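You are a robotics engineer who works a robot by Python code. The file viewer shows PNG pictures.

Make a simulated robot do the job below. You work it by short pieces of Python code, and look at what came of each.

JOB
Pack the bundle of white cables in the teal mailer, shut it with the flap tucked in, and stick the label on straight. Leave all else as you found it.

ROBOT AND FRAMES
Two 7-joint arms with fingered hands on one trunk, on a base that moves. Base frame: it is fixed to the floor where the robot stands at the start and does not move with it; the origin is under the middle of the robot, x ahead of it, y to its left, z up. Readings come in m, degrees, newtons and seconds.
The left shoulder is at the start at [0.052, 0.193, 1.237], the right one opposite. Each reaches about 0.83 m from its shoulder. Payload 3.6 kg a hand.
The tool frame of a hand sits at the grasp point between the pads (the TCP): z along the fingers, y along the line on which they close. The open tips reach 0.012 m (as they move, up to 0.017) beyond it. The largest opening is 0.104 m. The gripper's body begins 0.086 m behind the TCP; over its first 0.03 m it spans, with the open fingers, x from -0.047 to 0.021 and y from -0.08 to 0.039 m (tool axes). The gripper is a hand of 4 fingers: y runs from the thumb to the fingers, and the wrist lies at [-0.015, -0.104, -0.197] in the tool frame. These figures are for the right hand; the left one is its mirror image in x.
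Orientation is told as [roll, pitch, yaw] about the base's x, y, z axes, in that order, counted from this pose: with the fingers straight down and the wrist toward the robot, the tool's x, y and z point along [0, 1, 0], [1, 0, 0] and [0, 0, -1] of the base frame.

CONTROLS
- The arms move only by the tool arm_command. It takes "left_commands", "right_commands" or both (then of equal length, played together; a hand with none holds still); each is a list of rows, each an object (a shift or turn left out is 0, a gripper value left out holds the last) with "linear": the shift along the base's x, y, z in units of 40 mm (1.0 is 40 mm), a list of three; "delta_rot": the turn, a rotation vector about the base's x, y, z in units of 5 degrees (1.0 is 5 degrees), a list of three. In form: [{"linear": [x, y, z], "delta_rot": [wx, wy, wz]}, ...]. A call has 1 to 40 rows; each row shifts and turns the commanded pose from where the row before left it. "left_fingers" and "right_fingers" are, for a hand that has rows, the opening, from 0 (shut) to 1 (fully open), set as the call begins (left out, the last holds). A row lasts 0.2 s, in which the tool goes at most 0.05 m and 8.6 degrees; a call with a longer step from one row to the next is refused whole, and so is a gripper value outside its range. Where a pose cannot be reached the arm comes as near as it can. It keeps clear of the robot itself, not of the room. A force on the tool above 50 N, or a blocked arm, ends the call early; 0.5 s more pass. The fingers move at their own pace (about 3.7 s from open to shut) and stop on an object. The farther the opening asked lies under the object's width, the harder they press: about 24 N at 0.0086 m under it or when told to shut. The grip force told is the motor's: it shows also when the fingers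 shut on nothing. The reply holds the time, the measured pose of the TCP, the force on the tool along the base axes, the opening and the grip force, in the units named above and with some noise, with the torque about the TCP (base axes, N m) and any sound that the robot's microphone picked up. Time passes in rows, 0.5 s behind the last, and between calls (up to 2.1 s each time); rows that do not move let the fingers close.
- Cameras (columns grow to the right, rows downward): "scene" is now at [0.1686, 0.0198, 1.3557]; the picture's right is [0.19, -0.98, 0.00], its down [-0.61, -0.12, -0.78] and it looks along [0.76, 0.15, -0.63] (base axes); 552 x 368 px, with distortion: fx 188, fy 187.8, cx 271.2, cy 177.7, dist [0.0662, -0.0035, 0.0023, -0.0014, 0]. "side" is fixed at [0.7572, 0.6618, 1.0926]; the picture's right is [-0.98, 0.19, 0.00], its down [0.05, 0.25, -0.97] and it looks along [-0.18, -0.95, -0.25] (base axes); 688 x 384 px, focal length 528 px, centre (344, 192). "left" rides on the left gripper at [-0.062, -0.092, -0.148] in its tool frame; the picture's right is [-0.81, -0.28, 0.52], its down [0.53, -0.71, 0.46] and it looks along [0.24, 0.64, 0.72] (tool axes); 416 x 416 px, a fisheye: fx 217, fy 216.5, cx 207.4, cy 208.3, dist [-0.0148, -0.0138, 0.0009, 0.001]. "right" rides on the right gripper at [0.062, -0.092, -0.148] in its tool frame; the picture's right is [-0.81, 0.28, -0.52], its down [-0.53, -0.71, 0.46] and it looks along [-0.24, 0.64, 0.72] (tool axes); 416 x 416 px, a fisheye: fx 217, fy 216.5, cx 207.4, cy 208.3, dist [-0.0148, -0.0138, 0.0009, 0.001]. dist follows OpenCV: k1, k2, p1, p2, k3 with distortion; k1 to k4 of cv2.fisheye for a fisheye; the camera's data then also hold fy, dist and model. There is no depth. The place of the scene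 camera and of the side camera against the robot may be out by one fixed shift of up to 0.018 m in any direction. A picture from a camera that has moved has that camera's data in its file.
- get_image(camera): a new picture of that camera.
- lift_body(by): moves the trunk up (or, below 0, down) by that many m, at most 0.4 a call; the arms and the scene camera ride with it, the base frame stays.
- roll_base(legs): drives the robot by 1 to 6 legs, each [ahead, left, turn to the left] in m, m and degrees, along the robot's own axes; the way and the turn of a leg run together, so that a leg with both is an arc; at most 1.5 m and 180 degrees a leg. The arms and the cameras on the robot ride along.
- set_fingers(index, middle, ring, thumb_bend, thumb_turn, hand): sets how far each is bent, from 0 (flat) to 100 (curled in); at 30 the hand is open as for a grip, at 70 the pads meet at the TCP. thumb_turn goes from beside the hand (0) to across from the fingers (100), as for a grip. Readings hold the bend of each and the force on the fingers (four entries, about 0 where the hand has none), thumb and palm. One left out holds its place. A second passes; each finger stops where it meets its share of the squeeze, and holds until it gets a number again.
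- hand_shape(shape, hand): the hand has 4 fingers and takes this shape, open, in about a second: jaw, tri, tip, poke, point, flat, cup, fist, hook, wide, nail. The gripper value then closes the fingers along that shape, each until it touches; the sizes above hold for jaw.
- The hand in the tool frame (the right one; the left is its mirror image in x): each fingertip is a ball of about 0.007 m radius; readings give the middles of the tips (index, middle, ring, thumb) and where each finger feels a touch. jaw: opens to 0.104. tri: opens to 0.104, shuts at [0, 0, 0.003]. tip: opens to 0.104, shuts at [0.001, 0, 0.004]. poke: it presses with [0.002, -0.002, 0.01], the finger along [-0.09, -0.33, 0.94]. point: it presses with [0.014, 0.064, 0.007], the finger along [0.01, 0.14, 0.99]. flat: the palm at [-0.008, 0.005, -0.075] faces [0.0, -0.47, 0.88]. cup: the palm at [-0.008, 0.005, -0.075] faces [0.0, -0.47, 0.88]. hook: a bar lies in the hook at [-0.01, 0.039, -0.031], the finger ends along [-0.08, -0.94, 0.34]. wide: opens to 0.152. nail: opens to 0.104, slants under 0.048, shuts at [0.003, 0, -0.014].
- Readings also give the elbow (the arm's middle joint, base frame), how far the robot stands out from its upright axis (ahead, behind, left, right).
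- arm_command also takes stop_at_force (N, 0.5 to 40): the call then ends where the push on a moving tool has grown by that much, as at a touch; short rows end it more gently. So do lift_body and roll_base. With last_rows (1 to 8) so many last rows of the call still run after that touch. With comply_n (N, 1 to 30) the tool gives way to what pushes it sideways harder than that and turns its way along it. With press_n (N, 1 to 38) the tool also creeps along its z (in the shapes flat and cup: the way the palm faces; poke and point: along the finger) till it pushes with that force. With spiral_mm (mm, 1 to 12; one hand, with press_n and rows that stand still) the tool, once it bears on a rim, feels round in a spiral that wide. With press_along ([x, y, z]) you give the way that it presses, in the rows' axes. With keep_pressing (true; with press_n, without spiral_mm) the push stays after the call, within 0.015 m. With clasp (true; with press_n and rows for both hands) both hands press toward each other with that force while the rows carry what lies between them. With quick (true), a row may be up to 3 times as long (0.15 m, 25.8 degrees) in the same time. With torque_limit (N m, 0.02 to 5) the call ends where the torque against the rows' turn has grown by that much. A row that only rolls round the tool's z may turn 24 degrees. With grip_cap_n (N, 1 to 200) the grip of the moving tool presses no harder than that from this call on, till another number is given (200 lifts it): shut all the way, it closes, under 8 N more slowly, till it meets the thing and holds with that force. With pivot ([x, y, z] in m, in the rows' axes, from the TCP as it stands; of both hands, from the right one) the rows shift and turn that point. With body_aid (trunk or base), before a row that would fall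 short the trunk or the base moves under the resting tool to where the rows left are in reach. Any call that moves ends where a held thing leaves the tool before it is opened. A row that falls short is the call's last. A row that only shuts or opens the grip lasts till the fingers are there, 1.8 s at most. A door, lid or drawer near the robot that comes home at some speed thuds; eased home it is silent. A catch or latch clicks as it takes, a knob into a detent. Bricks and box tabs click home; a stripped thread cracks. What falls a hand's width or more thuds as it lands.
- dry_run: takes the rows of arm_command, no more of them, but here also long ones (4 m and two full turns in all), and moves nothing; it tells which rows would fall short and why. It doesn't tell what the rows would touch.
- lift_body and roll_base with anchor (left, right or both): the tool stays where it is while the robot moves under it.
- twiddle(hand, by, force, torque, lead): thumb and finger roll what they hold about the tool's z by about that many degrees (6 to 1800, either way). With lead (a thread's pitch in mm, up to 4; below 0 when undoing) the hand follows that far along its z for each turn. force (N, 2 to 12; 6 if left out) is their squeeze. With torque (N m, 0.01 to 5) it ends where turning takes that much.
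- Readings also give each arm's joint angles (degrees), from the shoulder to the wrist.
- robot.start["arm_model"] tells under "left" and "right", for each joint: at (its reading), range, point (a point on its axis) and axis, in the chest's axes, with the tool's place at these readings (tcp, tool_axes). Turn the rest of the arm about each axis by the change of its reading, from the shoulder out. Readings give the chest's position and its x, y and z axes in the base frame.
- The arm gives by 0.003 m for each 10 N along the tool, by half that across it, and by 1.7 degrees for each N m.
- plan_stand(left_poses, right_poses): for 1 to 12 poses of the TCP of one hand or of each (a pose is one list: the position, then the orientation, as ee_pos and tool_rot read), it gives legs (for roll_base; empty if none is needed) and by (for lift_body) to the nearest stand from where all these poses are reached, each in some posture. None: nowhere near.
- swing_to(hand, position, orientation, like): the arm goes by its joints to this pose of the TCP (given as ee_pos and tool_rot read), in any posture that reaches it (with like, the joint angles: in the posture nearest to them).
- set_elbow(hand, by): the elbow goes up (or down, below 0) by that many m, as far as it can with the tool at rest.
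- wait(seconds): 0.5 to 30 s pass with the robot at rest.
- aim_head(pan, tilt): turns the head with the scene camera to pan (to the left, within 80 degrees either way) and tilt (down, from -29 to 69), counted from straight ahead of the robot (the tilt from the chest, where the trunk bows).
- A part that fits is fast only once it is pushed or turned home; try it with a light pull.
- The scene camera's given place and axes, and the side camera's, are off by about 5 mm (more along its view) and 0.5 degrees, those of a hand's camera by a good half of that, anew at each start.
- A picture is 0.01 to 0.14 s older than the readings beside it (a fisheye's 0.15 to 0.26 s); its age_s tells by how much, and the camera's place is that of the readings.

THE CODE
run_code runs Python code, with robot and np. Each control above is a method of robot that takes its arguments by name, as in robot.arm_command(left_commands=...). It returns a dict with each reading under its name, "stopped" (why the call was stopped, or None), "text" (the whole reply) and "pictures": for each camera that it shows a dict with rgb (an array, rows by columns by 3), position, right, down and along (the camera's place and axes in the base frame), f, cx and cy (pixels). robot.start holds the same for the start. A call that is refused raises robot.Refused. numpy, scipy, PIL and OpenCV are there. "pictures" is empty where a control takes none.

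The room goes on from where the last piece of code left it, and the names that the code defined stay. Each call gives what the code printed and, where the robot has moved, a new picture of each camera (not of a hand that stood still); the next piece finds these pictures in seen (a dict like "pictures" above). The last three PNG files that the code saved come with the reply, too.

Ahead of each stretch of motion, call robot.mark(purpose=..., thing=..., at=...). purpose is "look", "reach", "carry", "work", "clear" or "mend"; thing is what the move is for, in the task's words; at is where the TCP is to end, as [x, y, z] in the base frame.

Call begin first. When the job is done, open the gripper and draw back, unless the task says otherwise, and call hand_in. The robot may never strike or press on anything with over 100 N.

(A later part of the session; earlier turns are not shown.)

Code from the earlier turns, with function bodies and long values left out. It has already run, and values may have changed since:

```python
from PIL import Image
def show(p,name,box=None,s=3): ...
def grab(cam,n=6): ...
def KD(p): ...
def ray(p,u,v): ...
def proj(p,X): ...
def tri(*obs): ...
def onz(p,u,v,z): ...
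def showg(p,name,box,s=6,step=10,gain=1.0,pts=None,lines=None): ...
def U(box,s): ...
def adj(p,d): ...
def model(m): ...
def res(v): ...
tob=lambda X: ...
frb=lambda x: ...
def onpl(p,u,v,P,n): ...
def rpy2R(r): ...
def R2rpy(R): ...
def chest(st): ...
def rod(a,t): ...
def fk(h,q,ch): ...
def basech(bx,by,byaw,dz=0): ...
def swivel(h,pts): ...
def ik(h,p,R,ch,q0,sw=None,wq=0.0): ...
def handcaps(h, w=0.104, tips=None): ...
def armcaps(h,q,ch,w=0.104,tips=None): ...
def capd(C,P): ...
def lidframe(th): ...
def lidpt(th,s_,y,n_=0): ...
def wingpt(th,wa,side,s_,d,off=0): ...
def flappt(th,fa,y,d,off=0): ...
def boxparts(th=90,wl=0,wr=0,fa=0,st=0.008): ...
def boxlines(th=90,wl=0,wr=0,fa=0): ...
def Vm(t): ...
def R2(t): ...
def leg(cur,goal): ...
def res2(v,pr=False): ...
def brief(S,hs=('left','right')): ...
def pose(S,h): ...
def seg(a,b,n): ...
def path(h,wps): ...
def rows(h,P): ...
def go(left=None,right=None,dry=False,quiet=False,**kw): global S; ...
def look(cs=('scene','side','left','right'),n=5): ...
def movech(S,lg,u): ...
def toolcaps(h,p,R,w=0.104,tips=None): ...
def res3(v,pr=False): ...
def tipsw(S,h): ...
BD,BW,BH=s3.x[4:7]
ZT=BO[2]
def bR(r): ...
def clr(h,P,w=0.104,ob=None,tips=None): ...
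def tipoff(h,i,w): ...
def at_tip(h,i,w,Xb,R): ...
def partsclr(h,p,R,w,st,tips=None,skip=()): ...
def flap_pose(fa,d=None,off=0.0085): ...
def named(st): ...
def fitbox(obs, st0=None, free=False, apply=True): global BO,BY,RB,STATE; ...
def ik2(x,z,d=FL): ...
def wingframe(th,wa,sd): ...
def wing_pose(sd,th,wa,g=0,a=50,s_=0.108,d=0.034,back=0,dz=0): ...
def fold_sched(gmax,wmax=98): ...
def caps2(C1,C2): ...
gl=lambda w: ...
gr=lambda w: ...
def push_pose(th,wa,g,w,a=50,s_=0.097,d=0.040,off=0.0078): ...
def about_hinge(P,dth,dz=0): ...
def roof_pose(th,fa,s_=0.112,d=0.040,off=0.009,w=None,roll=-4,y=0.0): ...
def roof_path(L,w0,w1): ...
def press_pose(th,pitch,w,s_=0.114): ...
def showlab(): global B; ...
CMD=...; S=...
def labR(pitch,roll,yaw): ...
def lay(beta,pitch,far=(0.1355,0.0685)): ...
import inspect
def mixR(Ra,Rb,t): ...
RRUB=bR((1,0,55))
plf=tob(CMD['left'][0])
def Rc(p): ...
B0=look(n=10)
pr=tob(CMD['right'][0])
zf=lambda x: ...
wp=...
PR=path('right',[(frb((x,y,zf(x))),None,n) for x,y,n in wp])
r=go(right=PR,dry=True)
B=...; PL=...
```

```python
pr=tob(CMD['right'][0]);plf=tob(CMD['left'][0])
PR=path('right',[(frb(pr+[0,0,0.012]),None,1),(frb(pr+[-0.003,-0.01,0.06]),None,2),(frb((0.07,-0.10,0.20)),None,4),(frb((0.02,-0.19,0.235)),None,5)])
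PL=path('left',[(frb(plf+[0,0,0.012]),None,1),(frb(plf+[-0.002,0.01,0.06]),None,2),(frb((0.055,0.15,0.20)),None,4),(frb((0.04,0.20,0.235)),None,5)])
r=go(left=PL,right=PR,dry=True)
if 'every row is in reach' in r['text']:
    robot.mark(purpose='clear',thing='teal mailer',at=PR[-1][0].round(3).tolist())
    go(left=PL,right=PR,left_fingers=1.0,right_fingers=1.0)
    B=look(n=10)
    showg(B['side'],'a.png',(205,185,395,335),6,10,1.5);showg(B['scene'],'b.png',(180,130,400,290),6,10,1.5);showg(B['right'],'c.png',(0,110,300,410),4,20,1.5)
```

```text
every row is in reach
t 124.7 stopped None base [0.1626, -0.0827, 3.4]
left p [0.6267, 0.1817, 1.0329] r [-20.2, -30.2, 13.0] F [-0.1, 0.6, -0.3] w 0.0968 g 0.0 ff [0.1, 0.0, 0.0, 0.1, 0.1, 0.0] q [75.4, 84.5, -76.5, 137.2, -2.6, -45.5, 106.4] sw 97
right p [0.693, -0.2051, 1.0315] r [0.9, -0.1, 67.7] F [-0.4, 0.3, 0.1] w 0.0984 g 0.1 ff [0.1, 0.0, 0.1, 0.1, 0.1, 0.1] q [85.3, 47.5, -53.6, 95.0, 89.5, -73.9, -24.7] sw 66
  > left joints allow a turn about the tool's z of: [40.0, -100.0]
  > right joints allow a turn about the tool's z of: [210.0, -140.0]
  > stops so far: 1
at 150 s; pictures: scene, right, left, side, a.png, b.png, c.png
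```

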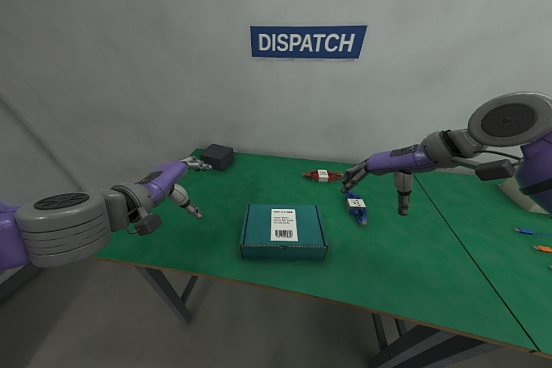

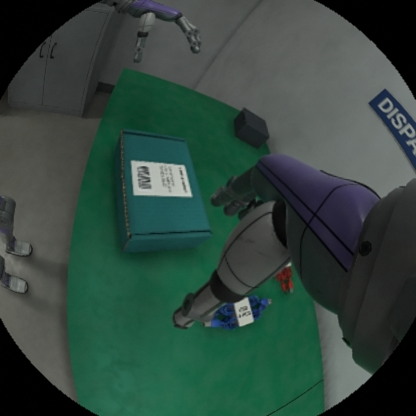

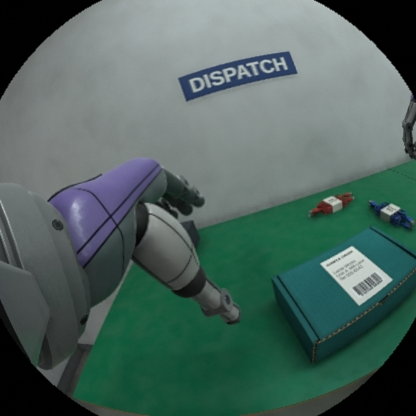

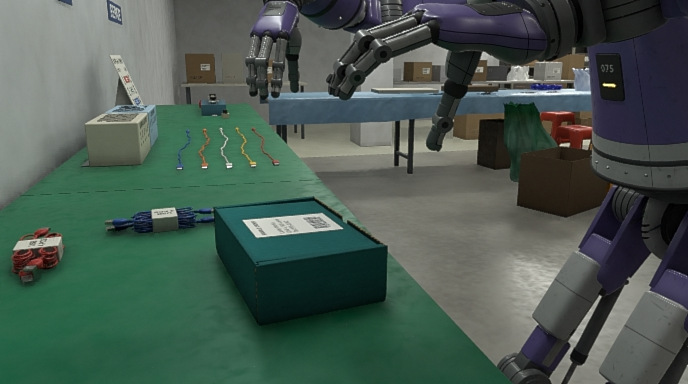

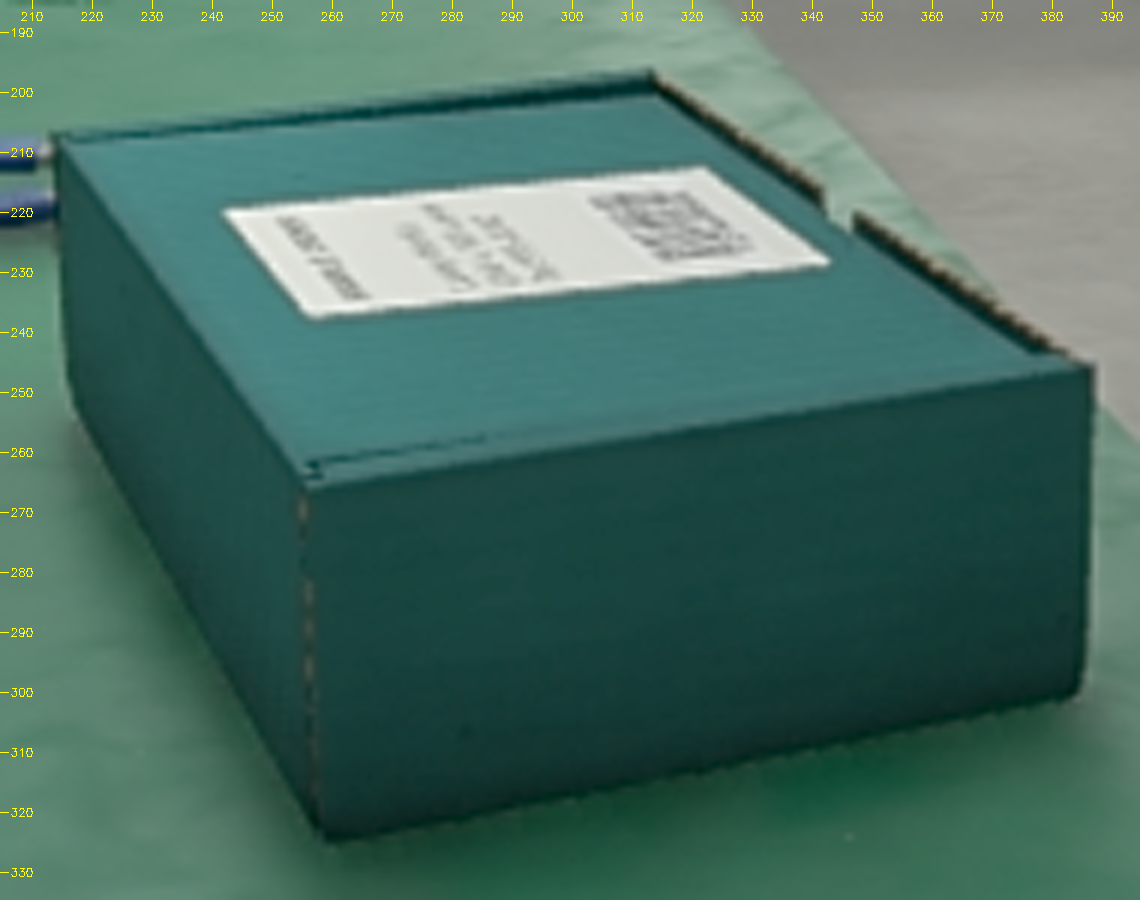

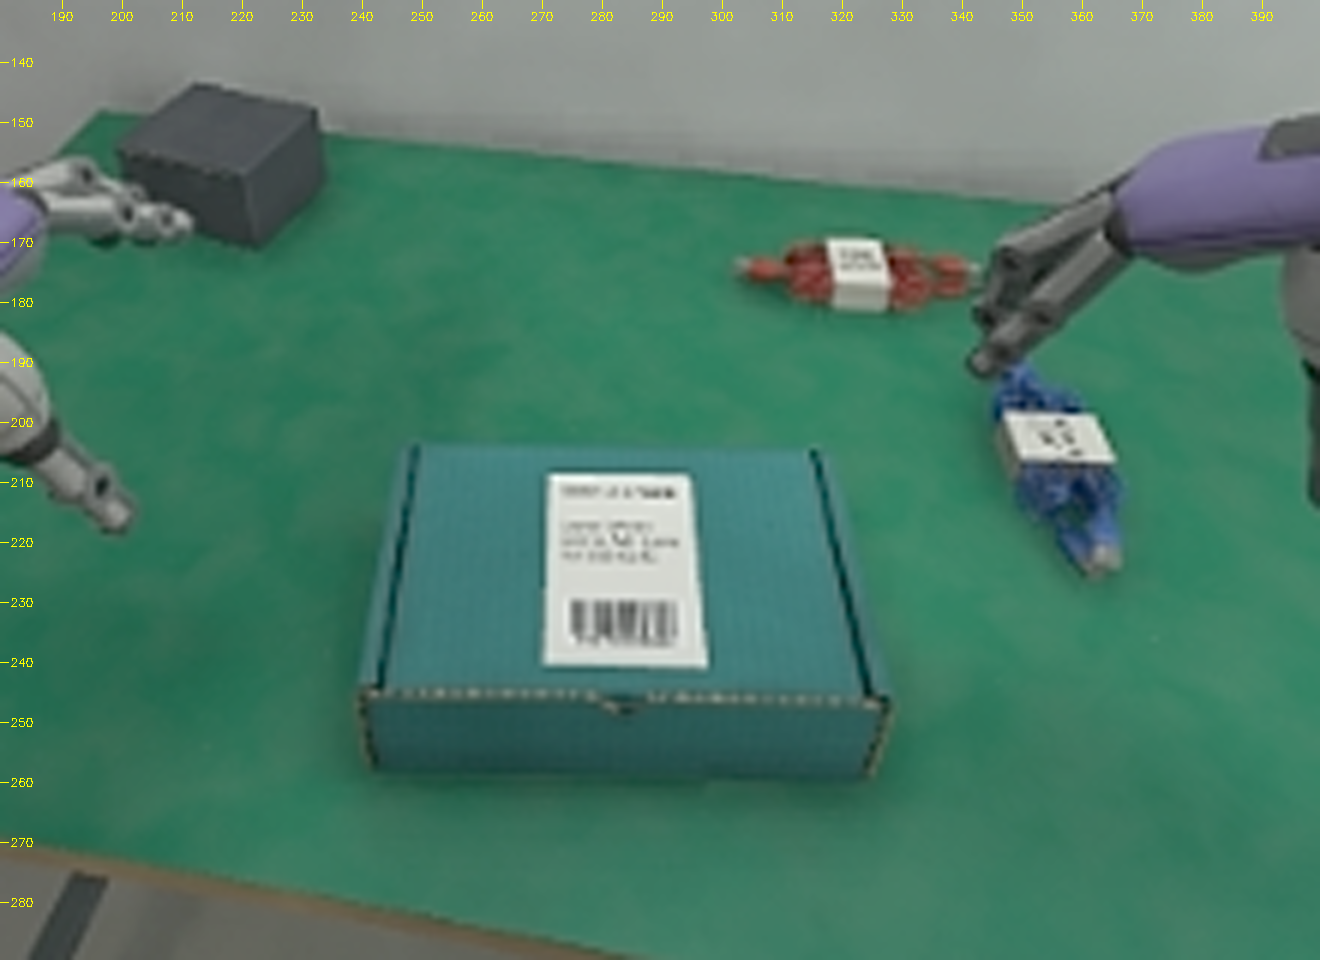

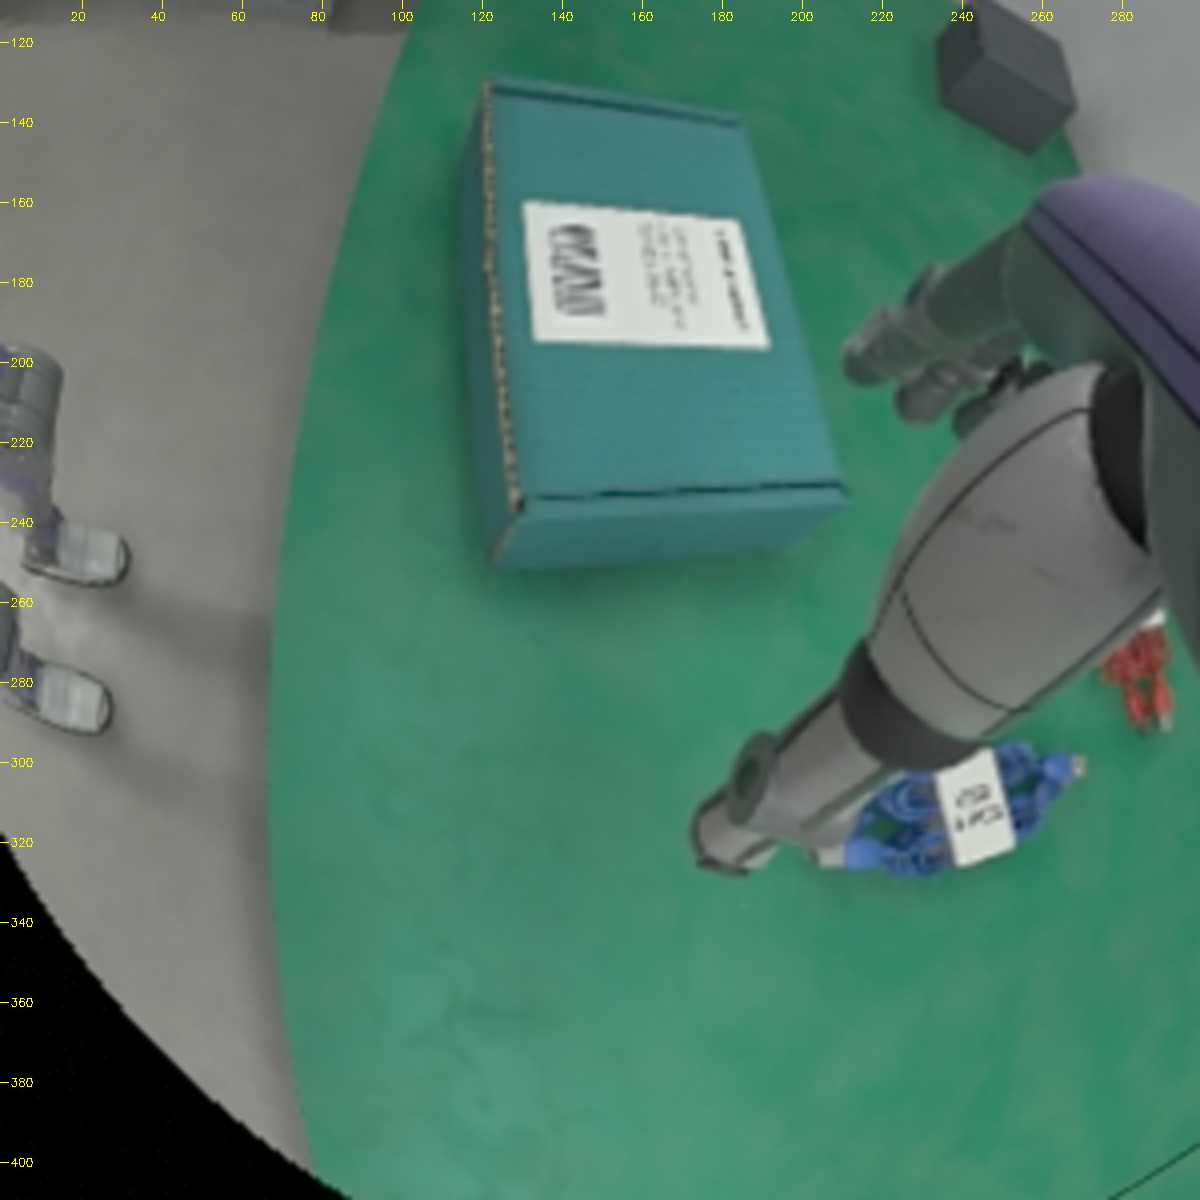

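```python
u=U((0,110),4);z=ZT+BH;pp=lambda x,y,dz=0:tob(onz(B['right'],*u(x,y),z+dz))[:2]
NL,FL_,FR_,NR=pp(522,201,-.003),pp(738,220),pp(772,350),pp(534,340,-.003)
bFL,bBL,bBR,bFR=pp(487,76),pp(741,116),pp(850,499),pp(516,514)
an=lambda d:np.degrees(np.arctan2(d[1],d[0]))
print('label',an(FL_-NL+FR_-NR),'box',an(bBL-bFL+bBR-bFR),'centre off',(NL+FL_+FR_+NR)/4-(bFL+bBL+bBR+bFR)/4)
a0=robot.start['pictures']['side']['rgb'];a1=B['side']['rgb'].astype(np.uint8)
Image.fromarray(np.vstack([a0,a1])).resize((1032,1152)).save('a.png')
```

```text
label -0.009283723756276376 box 0.1842222361919204 centre off [-0.0017 -0.0017]
at 150 s; pictures: a.png
```

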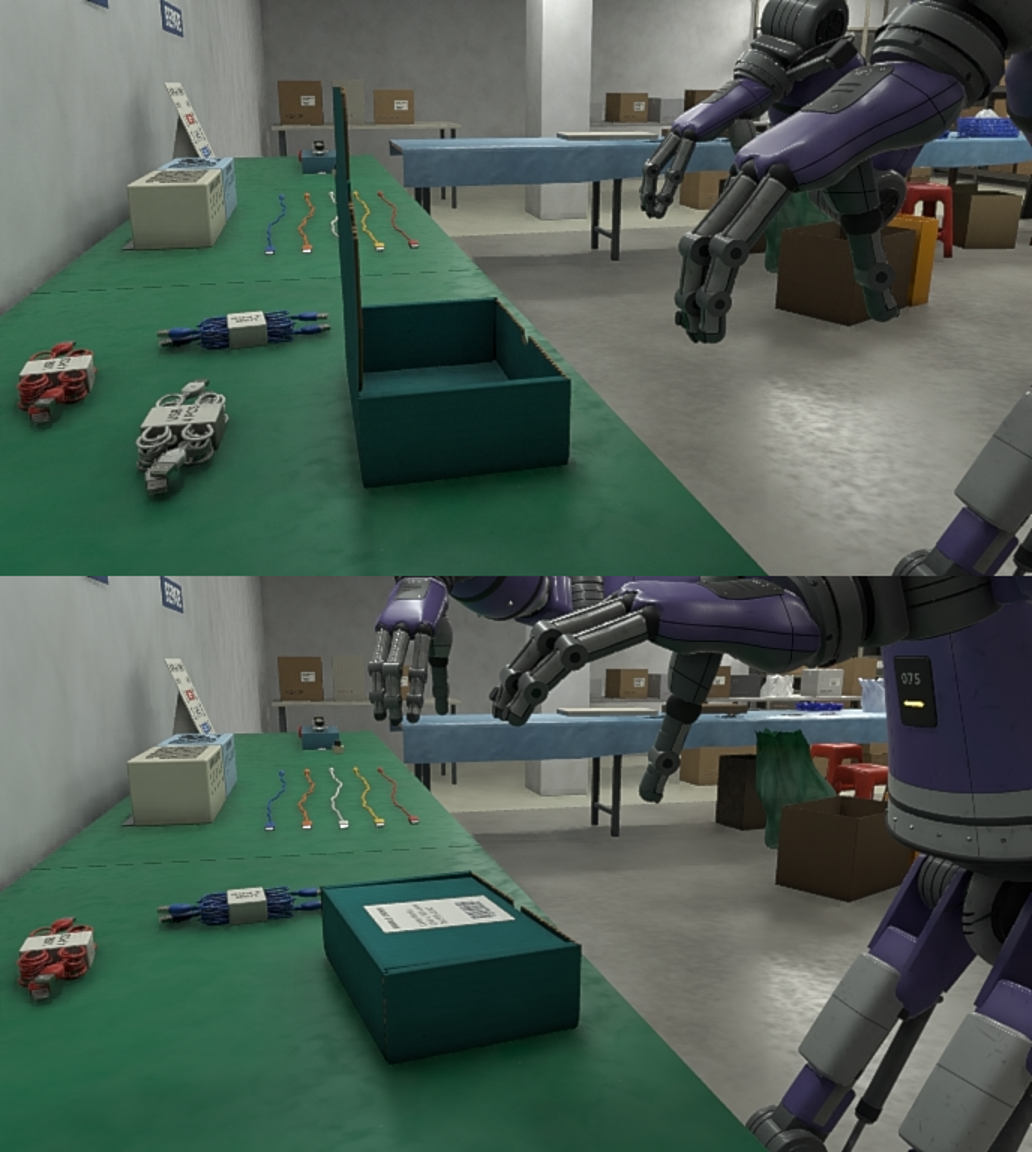

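Request:
hand_in()

```text
Handed in.
```

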